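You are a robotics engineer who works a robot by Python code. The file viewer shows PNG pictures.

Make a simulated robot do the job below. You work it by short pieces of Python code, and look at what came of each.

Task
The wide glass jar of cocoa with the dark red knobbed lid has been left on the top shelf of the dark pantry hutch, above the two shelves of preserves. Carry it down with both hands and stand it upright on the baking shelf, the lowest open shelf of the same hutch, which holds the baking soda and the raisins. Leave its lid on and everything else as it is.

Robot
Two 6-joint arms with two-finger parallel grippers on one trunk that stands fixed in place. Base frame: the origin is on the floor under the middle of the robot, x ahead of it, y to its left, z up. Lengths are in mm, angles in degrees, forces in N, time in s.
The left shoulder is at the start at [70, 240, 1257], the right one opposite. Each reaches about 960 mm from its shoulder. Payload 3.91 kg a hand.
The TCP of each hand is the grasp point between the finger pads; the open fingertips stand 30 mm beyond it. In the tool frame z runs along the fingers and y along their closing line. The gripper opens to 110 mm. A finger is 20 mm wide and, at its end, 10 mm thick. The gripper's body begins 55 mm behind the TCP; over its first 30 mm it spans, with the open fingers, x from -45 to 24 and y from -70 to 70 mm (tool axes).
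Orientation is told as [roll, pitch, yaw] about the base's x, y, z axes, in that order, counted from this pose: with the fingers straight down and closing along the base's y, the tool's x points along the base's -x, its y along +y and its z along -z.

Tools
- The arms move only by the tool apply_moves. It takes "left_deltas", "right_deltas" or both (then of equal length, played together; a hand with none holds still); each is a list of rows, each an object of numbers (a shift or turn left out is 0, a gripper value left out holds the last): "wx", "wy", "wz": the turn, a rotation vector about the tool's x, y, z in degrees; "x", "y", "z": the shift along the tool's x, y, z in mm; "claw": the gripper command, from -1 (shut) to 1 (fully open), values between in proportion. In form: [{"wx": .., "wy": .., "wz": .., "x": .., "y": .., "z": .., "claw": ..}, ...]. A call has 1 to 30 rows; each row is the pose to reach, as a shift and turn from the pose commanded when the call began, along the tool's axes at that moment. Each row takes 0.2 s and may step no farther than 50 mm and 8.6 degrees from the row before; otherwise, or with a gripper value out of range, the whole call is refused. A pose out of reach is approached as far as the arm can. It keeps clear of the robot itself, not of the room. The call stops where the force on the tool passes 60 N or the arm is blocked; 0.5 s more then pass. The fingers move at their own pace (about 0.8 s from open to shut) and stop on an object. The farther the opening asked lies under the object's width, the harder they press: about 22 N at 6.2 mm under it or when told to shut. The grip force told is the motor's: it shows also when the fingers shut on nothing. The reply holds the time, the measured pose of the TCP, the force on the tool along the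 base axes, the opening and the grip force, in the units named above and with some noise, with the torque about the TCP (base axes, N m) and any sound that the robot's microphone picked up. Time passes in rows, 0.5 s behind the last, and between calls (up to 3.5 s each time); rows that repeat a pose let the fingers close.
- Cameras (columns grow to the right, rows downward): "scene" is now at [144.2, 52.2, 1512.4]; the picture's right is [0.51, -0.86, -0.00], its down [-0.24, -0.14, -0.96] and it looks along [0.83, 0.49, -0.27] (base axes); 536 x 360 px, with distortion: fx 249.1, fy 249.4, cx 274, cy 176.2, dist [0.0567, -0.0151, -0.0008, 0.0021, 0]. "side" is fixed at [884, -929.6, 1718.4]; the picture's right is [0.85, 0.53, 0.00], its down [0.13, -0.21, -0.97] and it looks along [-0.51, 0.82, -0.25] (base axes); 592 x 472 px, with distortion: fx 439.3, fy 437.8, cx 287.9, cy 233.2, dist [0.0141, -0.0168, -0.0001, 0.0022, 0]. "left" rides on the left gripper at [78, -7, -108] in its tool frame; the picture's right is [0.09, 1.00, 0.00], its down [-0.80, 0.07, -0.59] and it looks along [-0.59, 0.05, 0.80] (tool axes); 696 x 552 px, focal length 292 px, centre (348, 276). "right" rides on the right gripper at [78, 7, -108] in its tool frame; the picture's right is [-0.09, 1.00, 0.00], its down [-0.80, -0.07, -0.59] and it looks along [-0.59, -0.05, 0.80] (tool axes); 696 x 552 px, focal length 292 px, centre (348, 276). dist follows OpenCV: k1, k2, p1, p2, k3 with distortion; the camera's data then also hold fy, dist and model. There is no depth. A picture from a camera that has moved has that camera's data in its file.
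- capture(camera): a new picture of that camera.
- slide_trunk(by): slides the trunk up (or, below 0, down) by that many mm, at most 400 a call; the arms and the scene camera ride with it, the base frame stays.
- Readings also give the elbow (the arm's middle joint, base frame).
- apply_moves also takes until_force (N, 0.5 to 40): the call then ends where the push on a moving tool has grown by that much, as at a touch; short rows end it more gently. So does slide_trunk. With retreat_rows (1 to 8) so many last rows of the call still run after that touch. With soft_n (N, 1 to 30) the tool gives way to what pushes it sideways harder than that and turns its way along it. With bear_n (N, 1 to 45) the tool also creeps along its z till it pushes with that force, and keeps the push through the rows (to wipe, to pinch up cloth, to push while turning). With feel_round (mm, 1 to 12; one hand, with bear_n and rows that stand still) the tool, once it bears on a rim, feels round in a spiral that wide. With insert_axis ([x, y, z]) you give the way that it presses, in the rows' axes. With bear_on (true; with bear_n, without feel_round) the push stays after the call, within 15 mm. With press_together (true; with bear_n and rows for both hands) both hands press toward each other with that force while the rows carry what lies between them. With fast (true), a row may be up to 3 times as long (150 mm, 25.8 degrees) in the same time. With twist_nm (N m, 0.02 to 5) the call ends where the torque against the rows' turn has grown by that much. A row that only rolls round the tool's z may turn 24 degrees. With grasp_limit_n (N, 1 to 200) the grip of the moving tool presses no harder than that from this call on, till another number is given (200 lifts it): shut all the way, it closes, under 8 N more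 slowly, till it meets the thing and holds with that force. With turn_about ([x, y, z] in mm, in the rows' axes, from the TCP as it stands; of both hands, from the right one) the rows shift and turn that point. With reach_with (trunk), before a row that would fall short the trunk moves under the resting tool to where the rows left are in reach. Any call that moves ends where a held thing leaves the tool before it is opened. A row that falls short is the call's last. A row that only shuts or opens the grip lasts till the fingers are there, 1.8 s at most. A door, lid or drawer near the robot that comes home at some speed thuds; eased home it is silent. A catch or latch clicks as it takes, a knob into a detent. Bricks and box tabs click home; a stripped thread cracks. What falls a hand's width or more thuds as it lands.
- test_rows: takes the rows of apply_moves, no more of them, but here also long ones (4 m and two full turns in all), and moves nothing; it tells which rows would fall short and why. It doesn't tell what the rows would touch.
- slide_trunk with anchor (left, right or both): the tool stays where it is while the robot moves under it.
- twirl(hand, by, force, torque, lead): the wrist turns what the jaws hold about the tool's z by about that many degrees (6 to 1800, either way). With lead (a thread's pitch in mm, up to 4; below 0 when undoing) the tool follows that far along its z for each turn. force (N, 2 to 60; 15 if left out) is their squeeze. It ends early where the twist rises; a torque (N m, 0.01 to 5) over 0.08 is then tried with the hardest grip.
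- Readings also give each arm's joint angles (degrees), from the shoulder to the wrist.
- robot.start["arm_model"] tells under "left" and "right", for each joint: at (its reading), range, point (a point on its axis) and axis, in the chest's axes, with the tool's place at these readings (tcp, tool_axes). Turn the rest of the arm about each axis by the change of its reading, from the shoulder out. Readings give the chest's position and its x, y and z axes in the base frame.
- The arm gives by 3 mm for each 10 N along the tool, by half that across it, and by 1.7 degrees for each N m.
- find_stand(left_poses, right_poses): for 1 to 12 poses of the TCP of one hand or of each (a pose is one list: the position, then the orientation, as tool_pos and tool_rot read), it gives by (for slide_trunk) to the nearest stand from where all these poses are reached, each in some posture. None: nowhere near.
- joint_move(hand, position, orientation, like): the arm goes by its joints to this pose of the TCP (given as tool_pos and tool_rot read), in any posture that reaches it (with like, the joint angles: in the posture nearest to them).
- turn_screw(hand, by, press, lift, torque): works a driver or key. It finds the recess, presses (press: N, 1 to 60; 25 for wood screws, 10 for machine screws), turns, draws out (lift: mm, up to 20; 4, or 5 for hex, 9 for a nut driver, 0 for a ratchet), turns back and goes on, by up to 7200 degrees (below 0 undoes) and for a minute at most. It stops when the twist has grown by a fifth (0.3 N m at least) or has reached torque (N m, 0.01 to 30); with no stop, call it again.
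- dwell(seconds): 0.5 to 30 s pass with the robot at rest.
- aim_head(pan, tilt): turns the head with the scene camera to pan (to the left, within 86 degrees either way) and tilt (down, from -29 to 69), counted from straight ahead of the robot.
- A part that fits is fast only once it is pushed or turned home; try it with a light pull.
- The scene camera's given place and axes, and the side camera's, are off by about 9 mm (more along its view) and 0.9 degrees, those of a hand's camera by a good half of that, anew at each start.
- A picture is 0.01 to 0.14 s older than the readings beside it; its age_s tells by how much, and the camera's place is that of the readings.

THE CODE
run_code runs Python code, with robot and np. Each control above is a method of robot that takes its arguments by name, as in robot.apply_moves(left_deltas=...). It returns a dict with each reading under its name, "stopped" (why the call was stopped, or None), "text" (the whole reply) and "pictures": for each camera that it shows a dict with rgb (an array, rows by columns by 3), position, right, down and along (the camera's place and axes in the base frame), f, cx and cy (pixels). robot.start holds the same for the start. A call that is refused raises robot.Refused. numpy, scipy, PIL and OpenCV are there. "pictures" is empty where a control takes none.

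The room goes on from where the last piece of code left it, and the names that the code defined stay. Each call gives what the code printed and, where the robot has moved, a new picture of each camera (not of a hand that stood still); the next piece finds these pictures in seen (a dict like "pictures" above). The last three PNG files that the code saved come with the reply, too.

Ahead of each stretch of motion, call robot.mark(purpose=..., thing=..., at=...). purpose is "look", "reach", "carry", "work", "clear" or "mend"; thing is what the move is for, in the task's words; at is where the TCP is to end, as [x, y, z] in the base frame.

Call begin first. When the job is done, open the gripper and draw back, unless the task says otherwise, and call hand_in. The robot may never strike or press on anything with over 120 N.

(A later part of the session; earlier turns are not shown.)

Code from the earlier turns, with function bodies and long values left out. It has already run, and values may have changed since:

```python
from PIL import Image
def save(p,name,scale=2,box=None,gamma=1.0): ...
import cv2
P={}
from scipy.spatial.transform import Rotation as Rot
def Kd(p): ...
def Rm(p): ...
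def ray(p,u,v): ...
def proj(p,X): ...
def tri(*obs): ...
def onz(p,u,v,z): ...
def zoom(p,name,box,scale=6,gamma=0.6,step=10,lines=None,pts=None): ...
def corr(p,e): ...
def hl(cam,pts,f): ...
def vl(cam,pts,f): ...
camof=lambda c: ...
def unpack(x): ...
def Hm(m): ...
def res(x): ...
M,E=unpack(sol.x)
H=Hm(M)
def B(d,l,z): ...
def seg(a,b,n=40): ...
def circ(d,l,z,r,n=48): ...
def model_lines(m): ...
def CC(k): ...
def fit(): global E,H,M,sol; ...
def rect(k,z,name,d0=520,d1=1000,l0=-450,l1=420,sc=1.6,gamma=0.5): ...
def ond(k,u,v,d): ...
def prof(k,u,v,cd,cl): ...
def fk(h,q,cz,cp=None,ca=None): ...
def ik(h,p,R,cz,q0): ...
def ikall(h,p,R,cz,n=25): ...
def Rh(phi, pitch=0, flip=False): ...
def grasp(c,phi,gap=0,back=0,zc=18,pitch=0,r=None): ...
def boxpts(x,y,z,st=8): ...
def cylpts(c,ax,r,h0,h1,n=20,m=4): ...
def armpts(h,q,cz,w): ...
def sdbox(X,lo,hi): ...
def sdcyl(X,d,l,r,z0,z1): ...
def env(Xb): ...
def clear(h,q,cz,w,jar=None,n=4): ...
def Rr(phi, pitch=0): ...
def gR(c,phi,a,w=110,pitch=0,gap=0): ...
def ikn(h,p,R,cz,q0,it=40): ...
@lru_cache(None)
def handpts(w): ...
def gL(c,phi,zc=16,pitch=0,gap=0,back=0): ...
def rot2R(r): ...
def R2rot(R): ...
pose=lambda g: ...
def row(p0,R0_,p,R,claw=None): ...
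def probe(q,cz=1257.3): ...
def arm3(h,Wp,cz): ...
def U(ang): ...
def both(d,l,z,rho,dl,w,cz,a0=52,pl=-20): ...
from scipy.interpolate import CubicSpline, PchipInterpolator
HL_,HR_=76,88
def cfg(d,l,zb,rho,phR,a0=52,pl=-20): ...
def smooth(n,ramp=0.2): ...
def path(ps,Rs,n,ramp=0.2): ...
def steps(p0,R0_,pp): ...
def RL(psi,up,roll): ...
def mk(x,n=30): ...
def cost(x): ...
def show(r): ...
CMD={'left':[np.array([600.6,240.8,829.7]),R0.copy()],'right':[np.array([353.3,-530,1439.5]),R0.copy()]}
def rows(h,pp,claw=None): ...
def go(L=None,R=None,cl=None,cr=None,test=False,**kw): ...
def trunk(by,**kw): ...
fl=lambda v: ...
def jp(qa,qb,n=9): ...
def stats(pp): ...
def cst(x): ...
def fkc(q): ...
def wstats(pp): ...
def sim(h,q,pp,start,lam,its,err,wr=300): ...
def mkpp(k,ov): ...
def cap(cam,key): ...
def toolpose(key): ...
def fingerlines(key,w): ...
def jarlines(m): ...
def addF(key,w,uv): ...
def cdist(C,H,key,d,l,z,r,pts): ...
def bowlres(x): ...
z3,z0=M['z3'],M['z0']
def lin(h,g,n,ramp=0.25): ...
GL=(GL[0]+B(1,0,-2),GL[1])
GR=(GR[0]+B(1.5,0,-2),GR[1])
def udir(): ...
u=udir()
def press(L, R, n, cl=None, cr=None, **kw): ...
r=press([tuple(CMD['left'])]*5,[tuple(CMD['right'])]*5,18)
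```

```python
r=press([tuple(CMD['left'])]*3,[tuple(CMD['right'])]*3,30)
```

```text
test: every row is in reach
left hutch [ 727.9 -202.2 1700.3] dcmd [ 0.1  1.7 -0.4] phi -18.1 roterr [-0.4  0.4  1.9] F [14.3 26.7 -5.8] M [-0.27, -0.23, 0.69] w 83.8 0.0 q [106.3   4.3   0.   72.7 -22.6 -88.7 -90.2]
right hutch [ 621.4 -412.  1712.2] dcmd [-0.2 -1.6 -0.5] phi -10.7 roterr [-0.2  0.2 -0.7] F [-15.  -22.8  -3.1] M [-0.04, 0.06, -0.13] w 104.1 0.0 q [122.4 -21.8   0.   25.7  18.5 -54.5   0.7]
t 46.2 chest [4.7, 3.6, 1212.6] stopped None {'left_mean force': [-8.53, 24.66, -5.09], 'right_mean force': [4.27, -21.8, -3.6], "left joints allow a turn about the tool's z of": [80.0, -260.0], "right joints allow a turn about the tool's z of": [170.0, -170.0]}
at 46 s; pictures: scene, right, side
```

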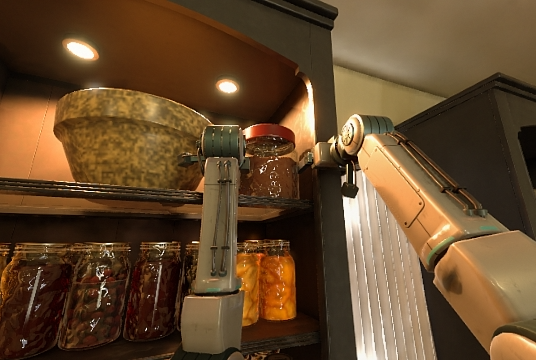

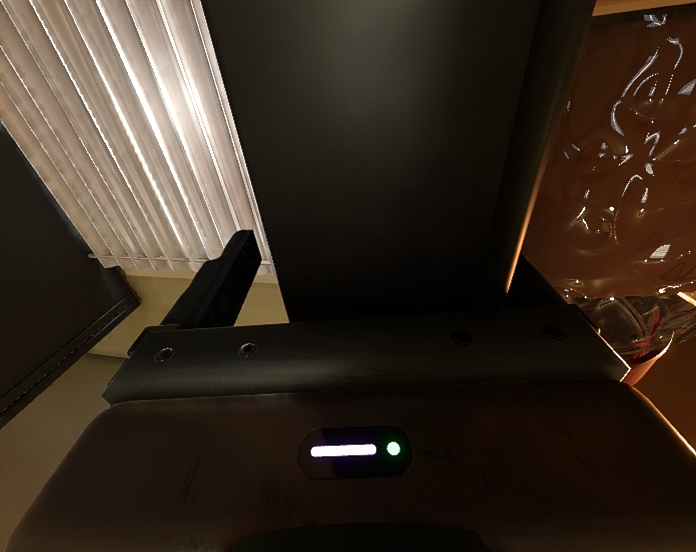

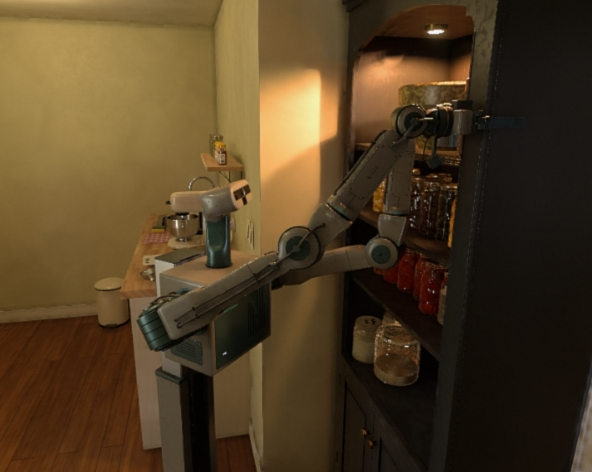

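```python
cap('left','left7');cap('scene','up7');r7=r
r=trunk(10)
cap('left','left8');cap('scene','up8');cap('right','right8')
def side_by(keys,name,box,scale=3,gamma=0.7,vert=True):
    ims=[]
    for k in keys:
        zoom(P[k],'_t.jpg',box,scale,gamma,step=20);ims.append(np.array(Image.open('_t.jpg')))
    Image.fromarray((np.vstack if vert else np.hstack)(ims)).save(name)
side_by(['left7','left8'],'a.png',(150,190,620,340))
side_by(['up7','up8'],'b.png',(220,110,330,220),6,vert=False)
```

```text
left hutch [ 731.1 -204.6 1707.8] dcmd [ 3.3 -0.6 -2.9] phi -18.2 roterr [0.1 1.5 1.8] F [ 14.2  24.9 -12.5] M [-0.02, 0.49, 0.68] w 83.4 0.0 q [106.5   4.2   0.   72.4 -22.7 -89.5 -90.3]
right hutch [ 626.1 -415.  1717.5] dcmd [ 4.4 -4.7 -5.2] phi -10.9 roterr [-0.6  1.1 -0.9] F [-14.9 -24.1  -9.4] M [-0.33, 0.34, -0.21] w 103.8 0.1 q [122.5 -21.9   0.   25.6  18.3 -55.    0.3]
t 47.2 chest [8.0, 3.2, 1223.3] stopped None {}
at 49 s; pictures: scene, right, left, side, a.png, b.png
```

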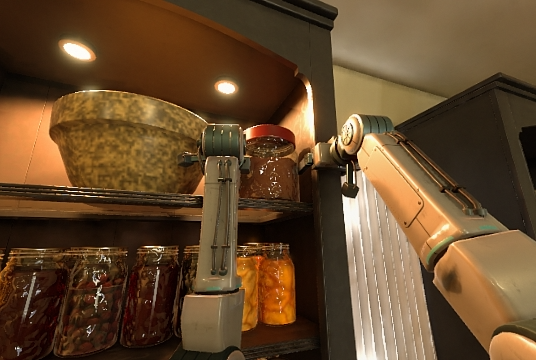

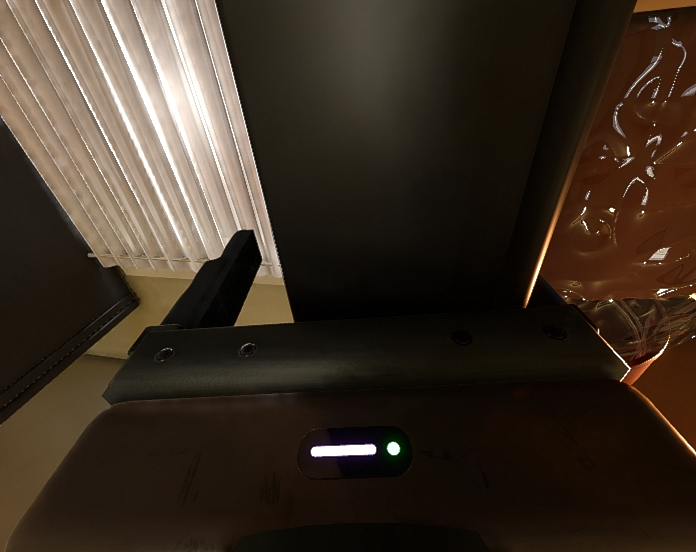

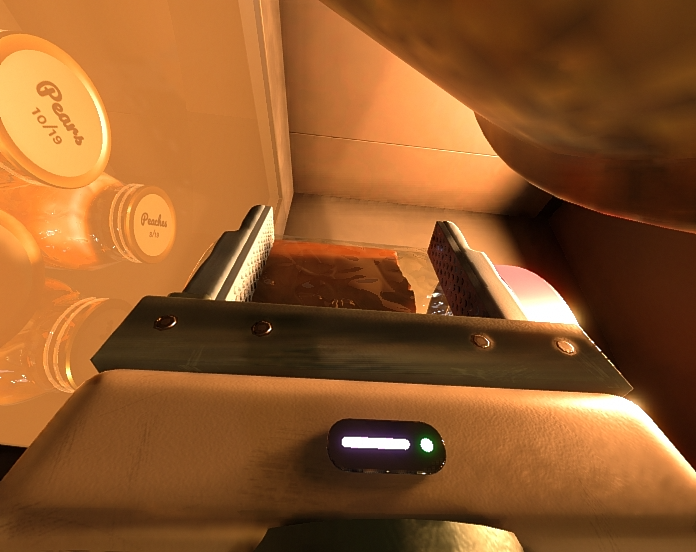

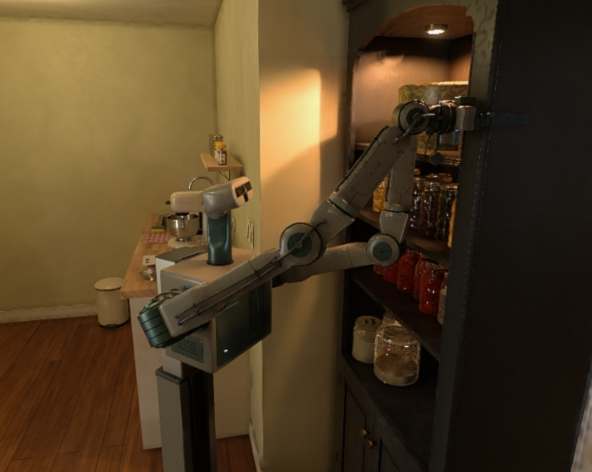

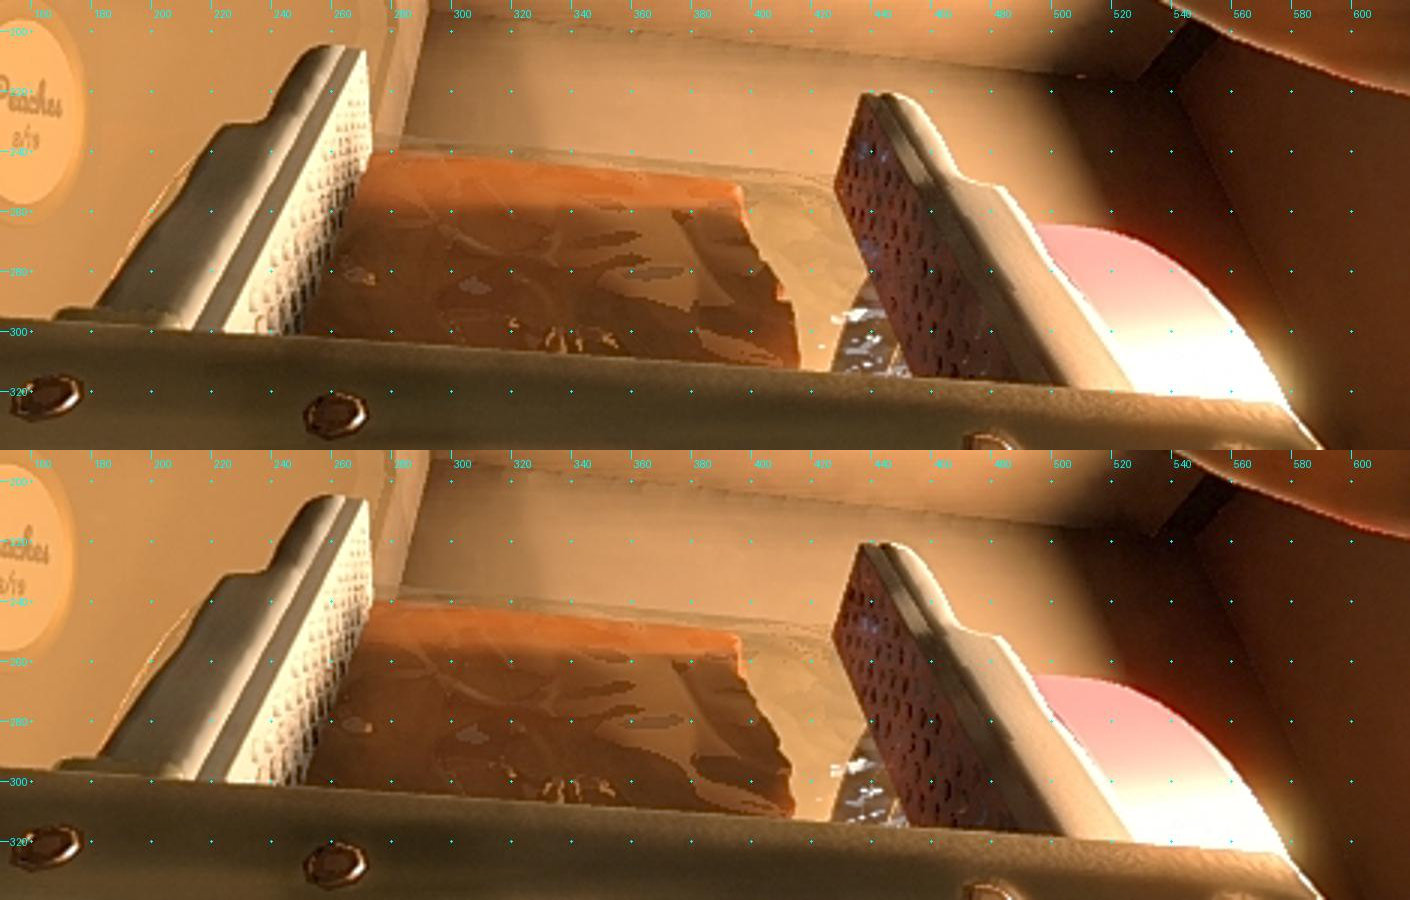

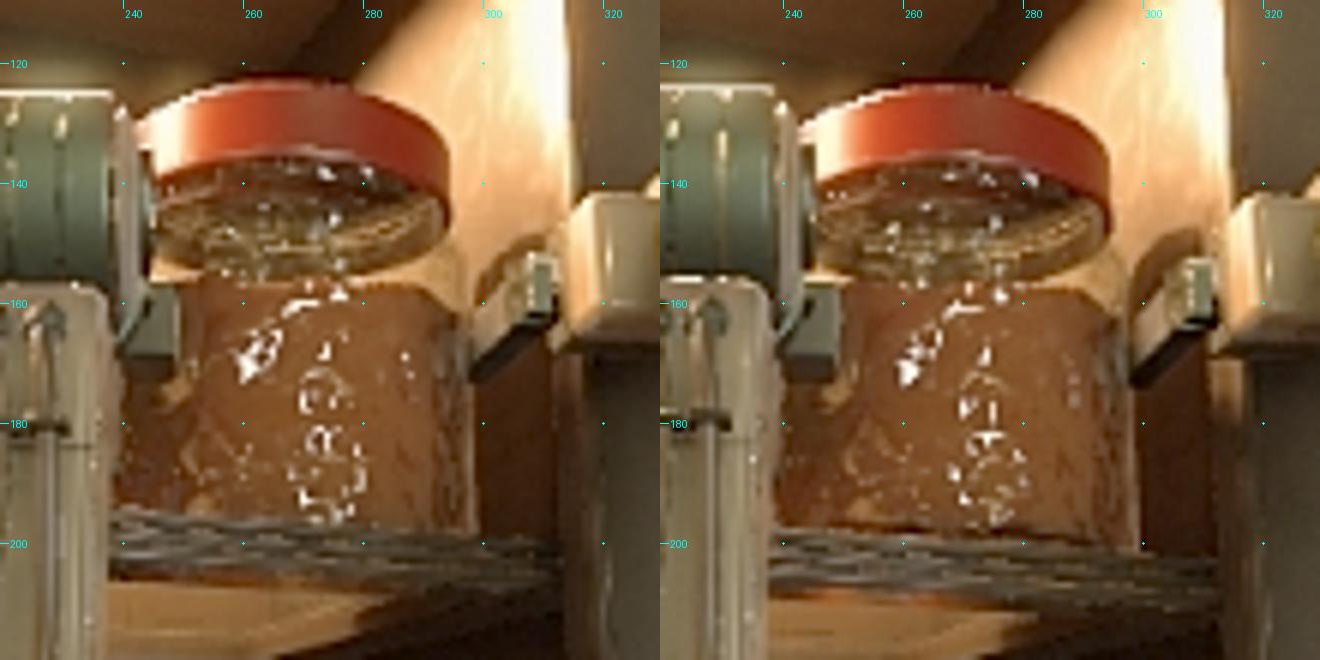

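```python
def state(r):
    pl,Rl=np.array(r['left_tool_pos']),rot2R(r['left_tool_rot']);pr_,Rr_=np.array(r['right_tool_pos']),rot2R(r['right_tool_rot'])
    cj=pl+Rl@np.array([-91,0,15]);cp=pr_+Rr_@np.array([0,r['right_grip_width']/2+9,29])
    v=H@(cj-cp);zb=((cj[2]-76.5)+(cp[2]-87.5))/2
    return dict(c=H@cj,cp=cp,zb=zb,a=np.degrees(np.arctan2(v[1],v[0])),rad=np.hypot(*v[:2]),pl=pl,pr=pr_,phR=np.degrees(np.arctan2(*(H@Rr_[:,2])[1::-1])))
Rz=lambda a:Rot.from_euler('z',a,degrees=True).as_matrix()
def carry(r,way,n,ramp=0.25,chk=True):
    # way: rows of (d,l,zbase,a,phiR)
    st=state(r);u=st['pl']-st['pr'];u[2]=0;u/=np.linalg.norm(u)
    CMD['left'][0]=st['pl']-5*u;CMD['right'][0]=st['pr']+6*u
    W=np.array([[st['c'][0],st['c'][1],st['zb'],st['a'],st['phR']]]+list(way),float)
    dd=np.linalg.norm(np.diff(W,axis=0)*[1,1,1,2,2],axis=1);tt=np.r_[0,np.cumsum(dd)]/dd.sum()
    S=PchipInterpolator(tt,W)(np.minimum(smooth(n,ramp),1));c0=B(*W[0,:3]);L=[];R=[]
    qL=np.array(r['left_joint angles']);qR=np.array(r['right_joint angles']);cz=r['chest position'][2];w=r['right_grip_width']
    for i,x in enumerate(S):
        Q1=Rz(x[3]-W[0,3]);Q2=Rz(x[4]-W[0,4]);c1=B(*x[:3])
        pl=c1+Q1@(st['pl']-c0);pr_=c1+Q1@(st['cp']-c0)+Q2@(st['pr']-st['cp'])
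        L.append((pl-5*Q1@u,Q1@CMD['left'][1]));R.append((pr_+6*Q1@u,Q2@CMD['right'][1]))
        if chk and (i%3==2 or i==n-1):
            qL,_=ikn('left',pl,L[-1][1],cz,qL);qR,_=ikn('right',pr_,R[-1][1],cz,qR)
            O=env(cylpts(c1,np.array([0,0,1.]),82,0,225,90,20))
            print(x,'jar',sorted((round(float(v.min())),k) for k,v in O.items())[:2],'| L q2,q6',qL[[1,5]],clear('left',qL,cz,84,None,1),'| R',qR[[1,5]],clear('right',qR,cz,w,None,1))
    return L,R
def pst(r):
    st=state(r);print('jar',st['c'][:2],'base z %.1f a %.1f rad %.1f phR %.1f'%(st['zb'],st['a'],st['rad'],st['phR']))
pst(r);r8=r
L,R=carry(r,[(680,-285,z3+13,52,-10),(630,-273,z3+15,52,-4)],12)
```

```text
jar [ 717.  -295.7] base z 1630.1 a 51.9 rad 82.6 phR -10.9
[ 701.1 -290.9 1634.3   52.   -10.7] jar [(10, 'z3'), (31, 'sideR')] | L q2,q6 [  4.5 -89.9] [(11.6, 'cam', 'bowl')] | R [-21.6 -57.3] [(5.1, 'finger', 'stileR')]
[ 673.6 -283.3 1638.1   52.    -9.7] jar [(13, 'z3'), (24, 'stileR')] | L q2,q6 [  3.1 -93.7] [(19.4, 'elbow', 'z2')] | R [-21.3 -64.1] [(7.5, 'finger', 'stileR')]
[ 646.  -276.6 1639.5   52.    -6.6] jar [(14, 'stileR'), (15, 'z3')] | L q2,q6 [  1.5 -97.3] [(27.5, 'elbow', 'z2')] | R [-20.3 -69.1] [(11.3, 'finger', 'stileR')]
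[ 630.  -273.  1639.7   52.    -4. ] jar [(11, 'stileR'), (15, 'z3')] | L q2,q6 [  0.5 -99.3] [(30.8, 'body', 'z3')] | R [-19.3 -71.4] [(15.1, 'finger', 'stileR')]
at 49 s; pictures: none, as the robot has not moved
```

```python
r=press(L,R,33);pst(r)
cap('left','left9');cap('scene','up9');cap('right','right9')
side_by(['left8','left9'],'a.png',(150,190,620,340))
```

```text
test: every row is in reach
left hutch [ 643.5 -182.5 1717.4] dcmd [1.7 3.8 0. ] phi -17.8 roterr [0.2 1.6 2.1] F [ 17.6  28.5 -12.7] M [0.13, 0.49, 0.8] w 83.6 0.0 q [ 108.2   -0.7    0.    82.6  -28.3 -100.9  -94.5]
right hutch [ 542.8 -394.  1729.2] dcmd [-5.9 -2.6  2.1] phi -3.9 roterr [-0.5  1.  -0.8] F [-17.2 -27.6  -8.5] M [-0.38, 0.19, 0.11] w 103.0 0.2 q [113.7 -19.4   0.   52.4  24.  -73.8   0.2]
t 54.3 chest [7.1, 1.3, 1220.1] stopped None {"left joints allow a turn about the tool's z of": [70.0, -260.0], "right joints allow a turn about the tool's z of": [170.0, -170.0]}
jar [ 630.  -273.8] base z 1640.8 a 48.8 rad 82.3 phR -3.9
at 56 s; pictures: scene, right, left, side, a.png
```

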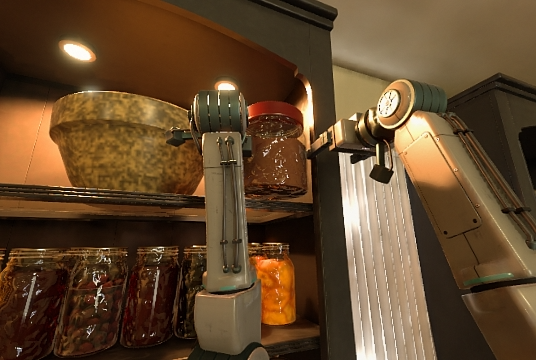

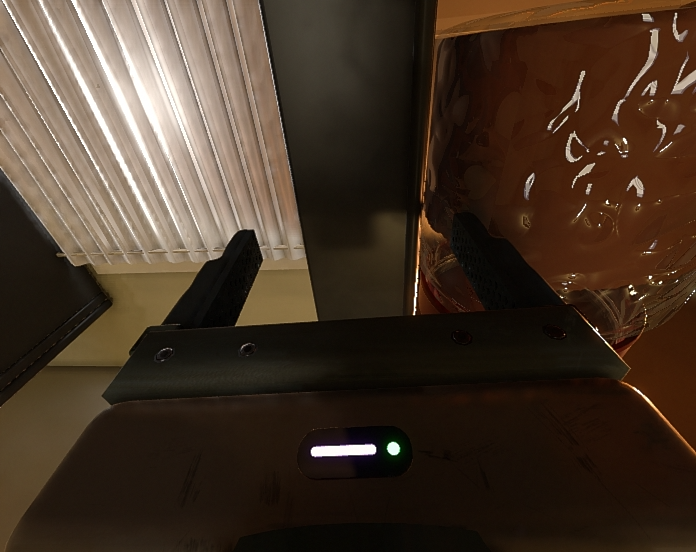

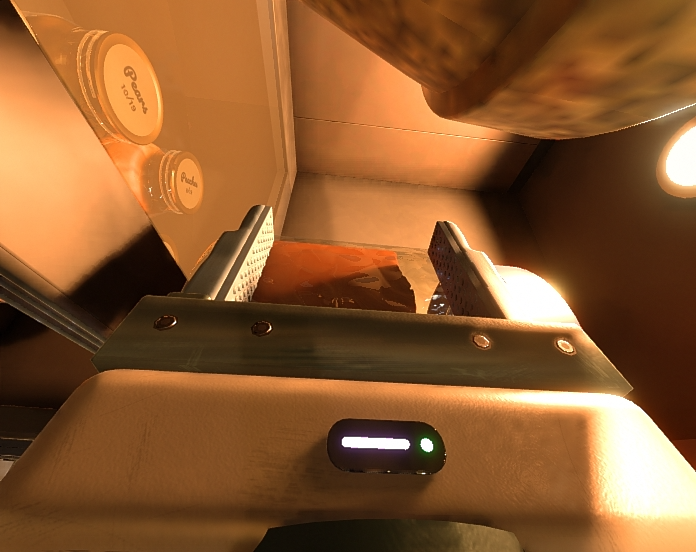

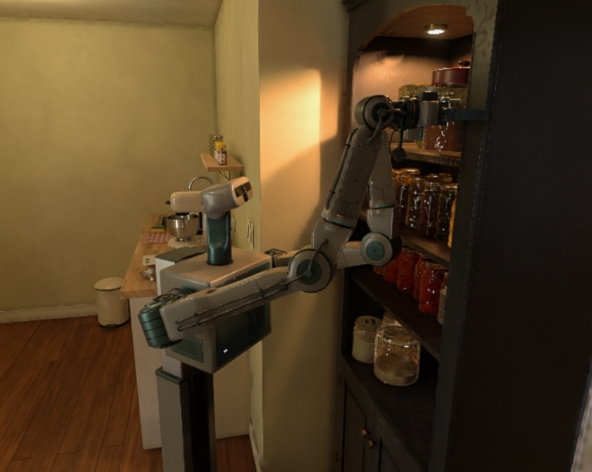

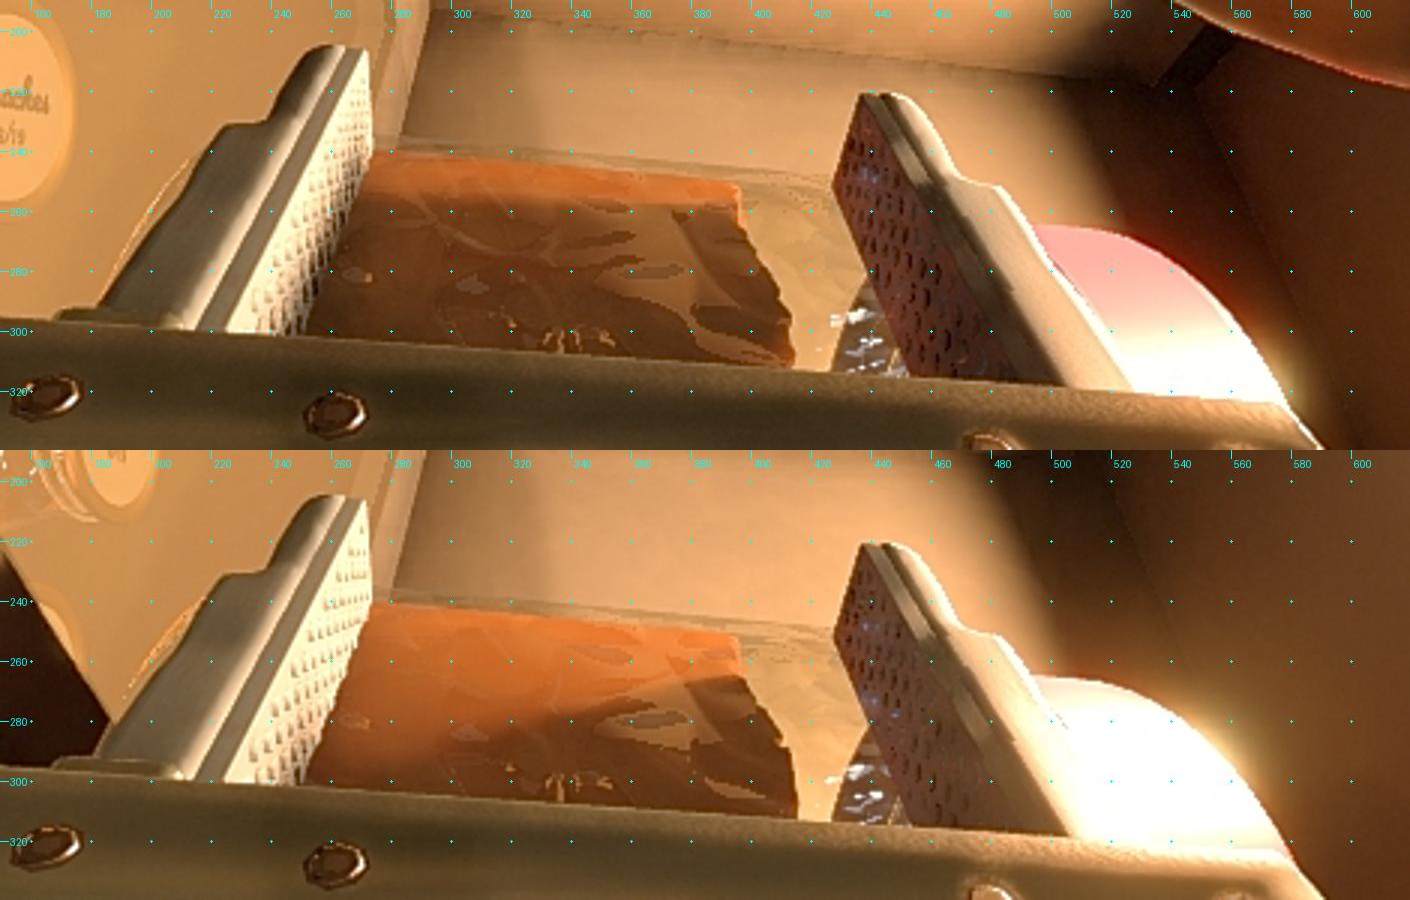

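```python
r9=r
r=robot.dwell(seconds=3);show(r);pst(r)
cap('left','left10');cap('right','right10');cap('side','side10')
def reg(k1,k2,box):
    g=lambda k:cv2.GaussianBlur(cv2.cvtColor(P[k]['rgb'],cv2.COLOR_RGB2GRAY).astype(np.float32),(0,0),0.8)
    a=g(k1)[box[1]:box[3],box[0]:box[2]];Wm=np.array([[1,0,box[0]],[0,1,box[1]]],np.float32)
    cc,Wm=cv2.findTransformECC(a,g(k2),Wm,cv2.MOTION_TRANSLATION,(3,100,1e-5))
    return round(cc,3),round(float(Wm[0,2]-box[0]),2),round(float(Wm[1,2]-box[1]),2)
for a,b in[('left6','left7'),('left7','left8'),('left8','left9'),('left9','left10')]:
    print(a,b,reg(a,b,(372,243,422,308)),reg(a,b,(280,275,370,303)))
print(reg('right9','right10',(540,200,690,275)),reg('right9','right10',(450,5,690,50)),reg('right9','right10',(500,100,600,200)))
st=state(r);m2=dict(M,jd=st['c'][0],jl=st['c'][1])
jl_=lambda st:[circ(st['c'][0],st['c'][1],st['zb']+h,rr) for h,rr in[(0,81),(88,81.7),(159.2,75.4),(193.5,75.4)]]
zoom(CC('right10'),'a.png',(380,0,696,360),3.5,gamma=0.45,step=20,lines=jl_(st)+fingerlines('right10',103))
zoom(CC('side10'),'b.png',(370,40,510,180),7,gamma=0.6,step=20,lines=jl_(st))
zoom(CC('up9'),'c.png',(180,70,380,220),6,gamma=0.6,step=20,lines=jl_(st))
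```

```text
left hutch [ 643.9 -182.7 1717.2] dcmd [ 2.1  3.6 -0.2] phi -17.6 roterr [0.3 1.5 2.3] F [ 17.9  28.9 -13.6] M [0.19, 0.49, 0.81] w 83.6 0.1 q [ 108.2   -0.8    0.    82.6  -28.3 -100.9  -94.7]
right hutch [ 544.4 -394.2 1728. ] dcmd [-4.2 -2.7  0.9] phi -3.8 roterr [-0.5  1.  -0.7] F [-18.5 -29.3  -8.3] M [-0.35, 0.16, 0.11] w 102.9 0.2 q [113.6 -19.4   0.   52.6  23.9 -73.7   0.3]
t 61.0 chest [7.3, 1.4, 1220.1] stopped None {'left_mean force': [-7.53, 33.33, -13.26], 'right_mean force': [7.7, -33.16, -8.44]}
jar [ 630.7 -274. ] base z 1640.0 a 49.2 rad 81.6 phR -3.8
left6 left7 (0.998, 0.4, 0.22) (0.972, 0.05, -0.24)
left7 left8 (0.993, -1.26, -0.07) (0.968, -0.48, -0.17)
left8 left9 (0.97, 2.09, 1.5) (0.627, 10.91, 1.63)
left9 left10 (1.0, -0.0, 0.1) (0.997, 0.08, 0.06)
(0.993, -0.01, -0.07) (0.999, 0.19, -0.15) (0.999, 0.05, -0.07)
at 63 s; pictures: scene, side, a.png, b.png, c.png
```

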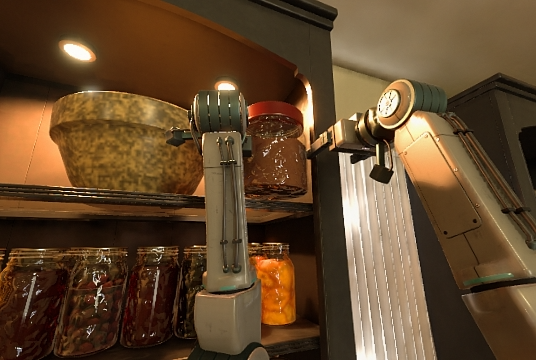

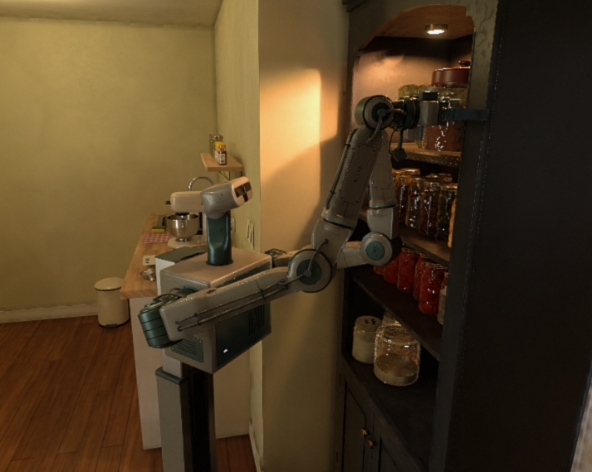

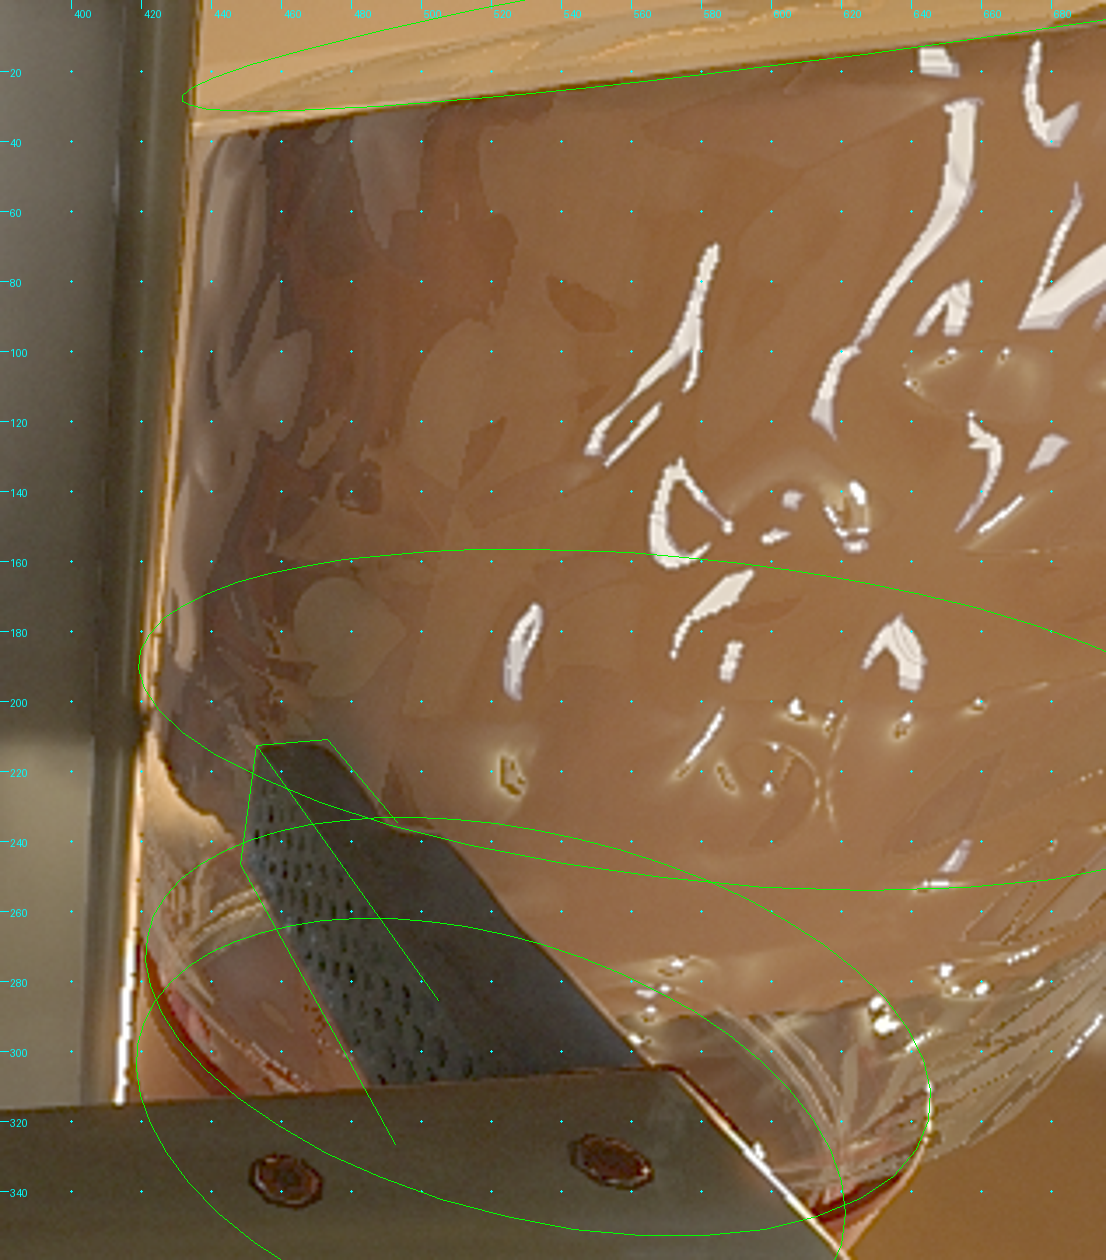

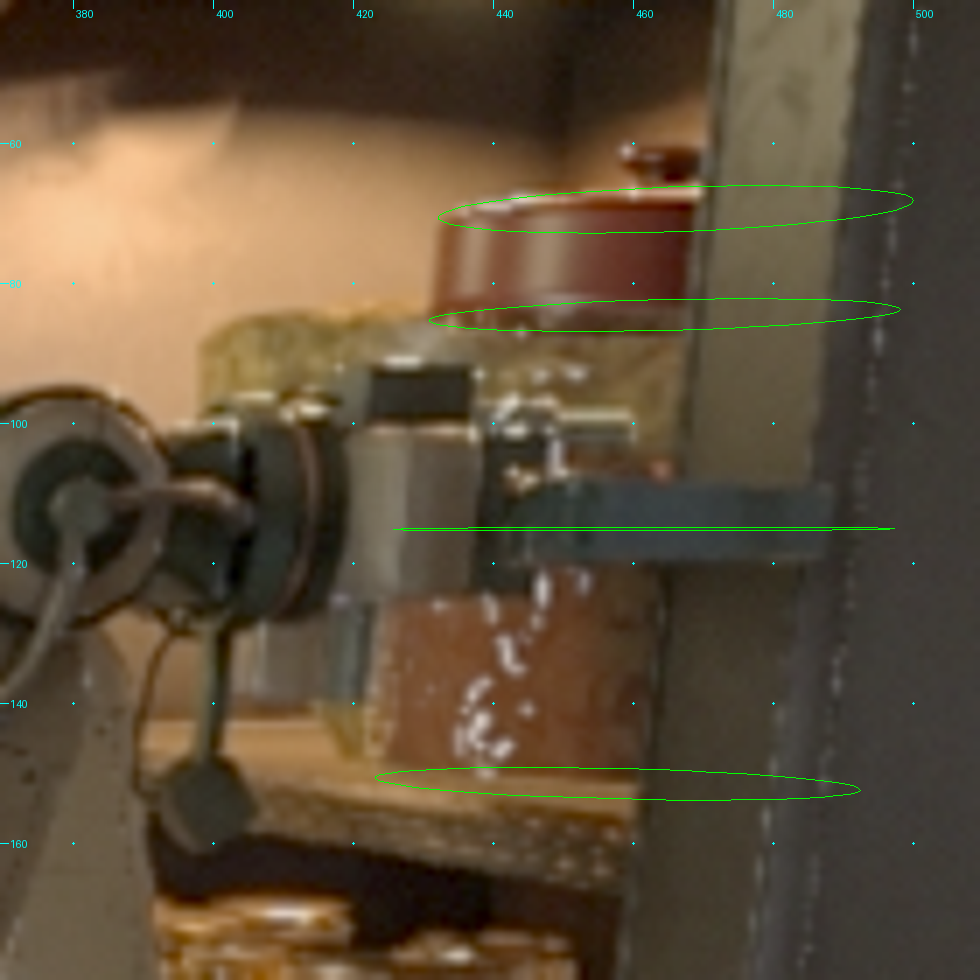

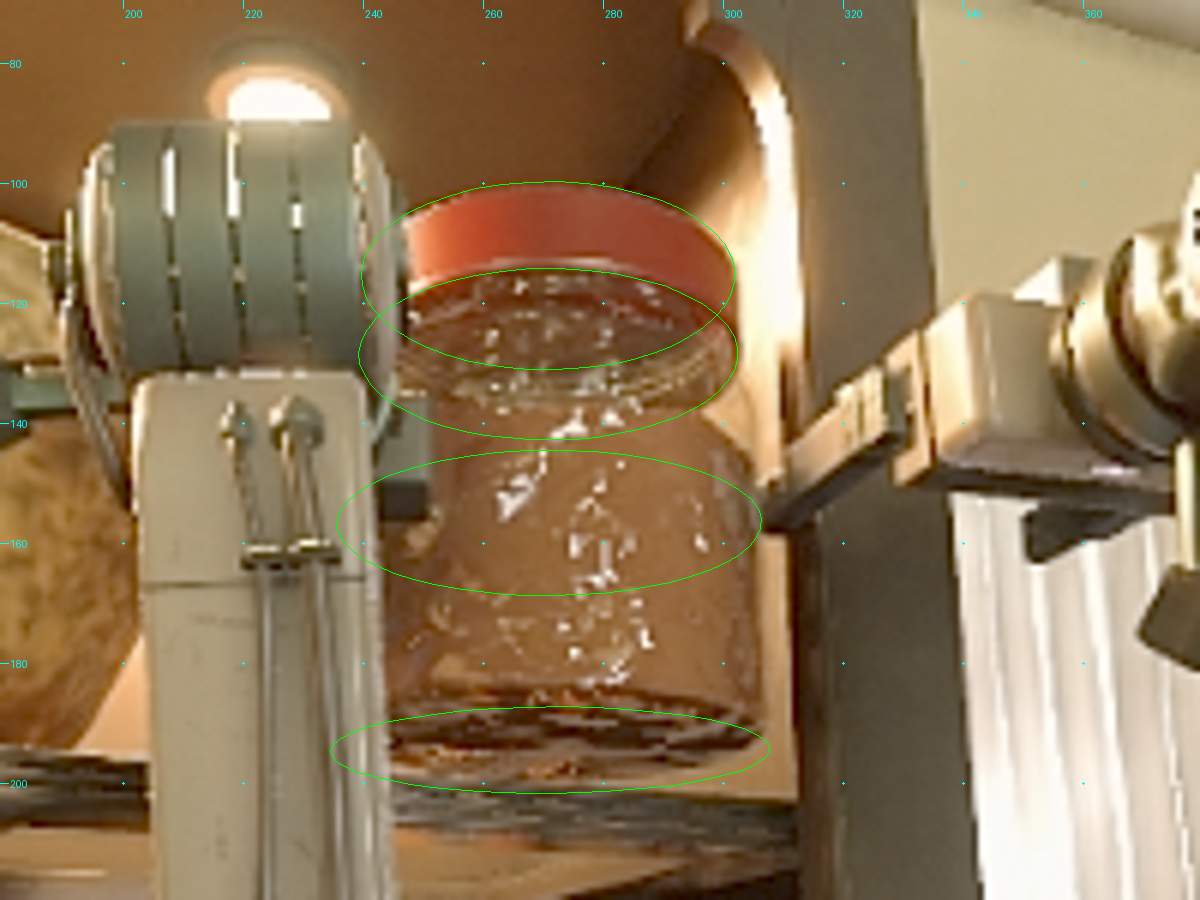

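```python
L,R=carry(r,[(585,-268,1640,48,-4),(535,-274,1640,43,-5),(497,-302,1625,34,-9)],18)
go(L=L,R=R,test=True)
```

```text
[ 617.5 -271.2 1640.    49.1   -3.8] jar [(10, 'stileR'), (15, 'z3')] | L q2,q6 [  -0.5 -100.7] [(34.3, 'body', 'z3')] | R [-19.2 -74. ] [(26.7, 'finger', 'stileR')]
[ 587.5 -268.  1640.    48.1   -4. ] jar [(12, 'stileR'), (15, 'z3')] | L q2,q6 [  -2.4 -104. ] [(35.5, 'finger', 'z3')] | R [-18.5 -79.4] [(54.4, 'finger', 'stileR')]
[ 555.4 -270.3 1640.    45.6   -4.4] jar [(14, 'stileR'), (15, 'z3')] | L q2,q6 [  -4.4 -107. ] [(40.5, 'finger', 'z3')] | R [-17.3 -84.9] [(87.0, 'finger', 'stileR')]
[ 527.1 -276.6 1639.3   41.7   -5.4] jar [(15, 'z3'), (19, 'stileR')] | L q2,q6 [  -5.7 -109.4] [(44.1, 'finger', 'z3')] | R [-15.9 -89.7] [(117.9, 'finger', 'stileR')]
[ 505.1 -292.7 1630.5   36.6   -7.7] jar [(16, 'z3'), (21, 'stileR')] | L q2,q6 [  -6.9 -110.3] [(45.9, 'finger', 'z3')] | R [-14.5 -94.2] [(143.1, 'finger', 'stileR')]
[ 497. -302. 1625.   34.   -9.] jar [(22, 'stileR'), (23, 'z3')] | L q2,q6 [  -7.2 -110.3] [(46.1, 'finger', 'z3')] | R [-13.9 -96. ] [(152.5, 'finger', 'stileR')]
test: every row is in reach
at 65 s; pictures: scene, side
```

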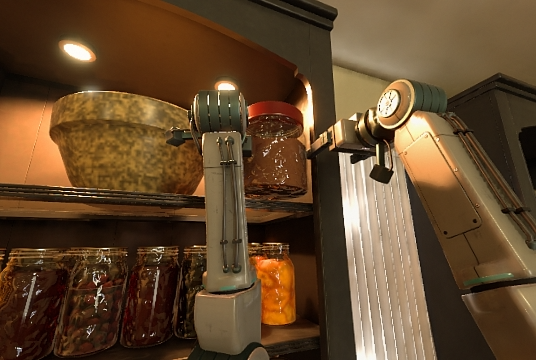

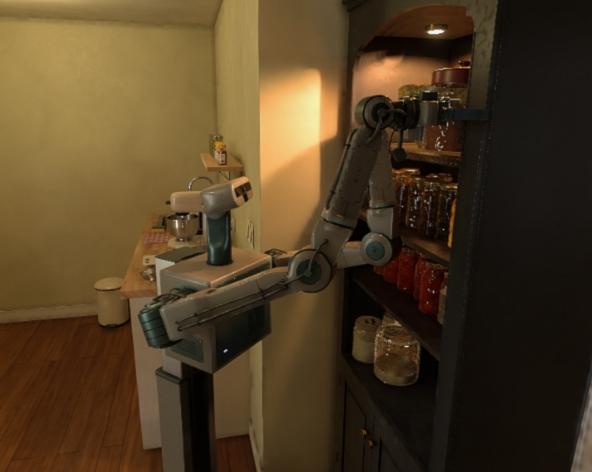

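```python
mid=(CMD['left'][0]+CMD['right'][0])/2;Q_=Rz(-75)
tg={h:(mid+Q_@(CMD[h][0]-mid)+[0,0,250],Q_@CMD[h][1]) for h in CMD}
print(robot.test_rows(left_deltas=rows('left',[tg['left']]),right_deltas=rows('right',[tg['right']]))['text'])
try: print(robot.test_rows(**{h+'_deltas':[row(mid,CMD[h][1],mid+[0,0,250],tg[h][1])] for h in CMD},turn_about=fl(CMD['right'][1].T@(mid-CMD['right'][0])))['text'])
except Exception as e: print(e)
```

```text
left hand would fall short: row 1 (row 1: the arm is stretched; short by 118.0 mm and 31.0 degrees; no clear posture reaches the last pose from here; with reach_with the robot looks for a place from which the rows are in reach)
right hand would fall short: row 1 (row 1: the arm would meet the robot's body; short by 230.0 mm and 60.0 degrees; no clear posture reaches the last pose from here; with reach_with the robot looks for a place from which the rows are in reach)
left hand would fall short: row 1 (row 1: the arm is stretched; short by 120.0 mm and 32.0 degrees; the last pose is in reach with the trunk moved by 200.0 mm; with reach_with the robot looks for a place from which the rows are in reach)
right hand would fall short: row 1 (row 1: the arm would meet the robot's body; short by 218.0 mm and 57.0 degrees; no clear posture reaches the last pose from here; with reach_with the robot looks for a place from which the rows are in reach)
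at 68 s; pictures: scene, side
```

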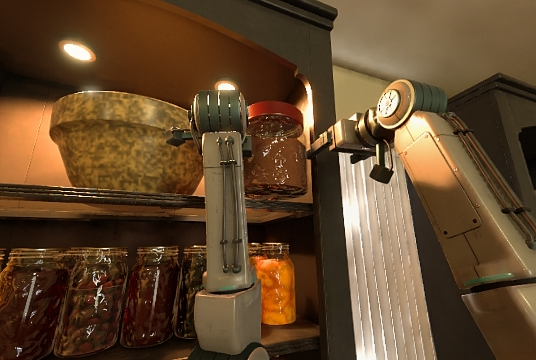

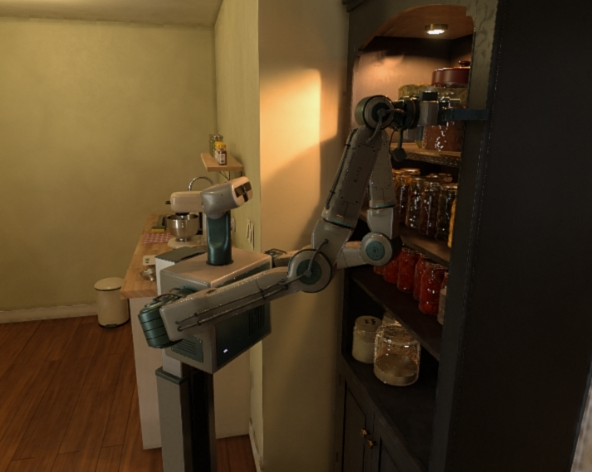

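```python
r=press(L,R,36);pst(r)
cap('left','left11');cap('scene','up11');cap('right','right11');cap('side','side11')
side_by(['left10','left11'],'a.png',(150,190,620,340))
st=state(r)
zoom(CC('side11'),'b.png',(300,40,490,190),6,gamma=0.6,step=20,lines=jl_(st))
zoom(CC('up11'),'c.png',(170,20,500,220),4,gamma=0.6,step=20,lines=jl_(st))
print(r['trunk travel left (down, up)'])
```

```text
test: every row is in reach
left hutch [ 529.9 -216.8 1704.2] dcmd [-0.6  4.4  2. ] phi -32.8 roterr [0.3 1.4 2.3] F [ 25.7  23.6 -12.9] M [0.17, 0.4, 0.84] w 83.7 0.1 q [ 108.3   -8.5    0.    93.5  -21.7 -112.1  -94.7]
right hutch [ 386.8 -401.4 1713.6] dcmd [-8.4 -3.2  0.6] phi -7.9 roterr [-0.6  0.7  0.4] F [-26.8 -24.6  -8.3] M [-0.37, 0.24, 0.61] w 103.7 0.0 q [107.8 -13.7   0.   82.9  23.9 -98.    7. ]
t 74.3 chest [6.9, 0.5, 1221.9] stopped None {"left joints allow a turn about the tool's z of": [70.0, -260.0], "right joints allow a turn about the tool's z of": [160.0, -180.0]}
jar [ 493.2 -301.4] base z 1626.6 a 32.2 rad 81.9 phR -7.9
[-717.0, 223.0]
at 76 s; pictures: scene, right, left, side, a.png, b.png, c.png
```

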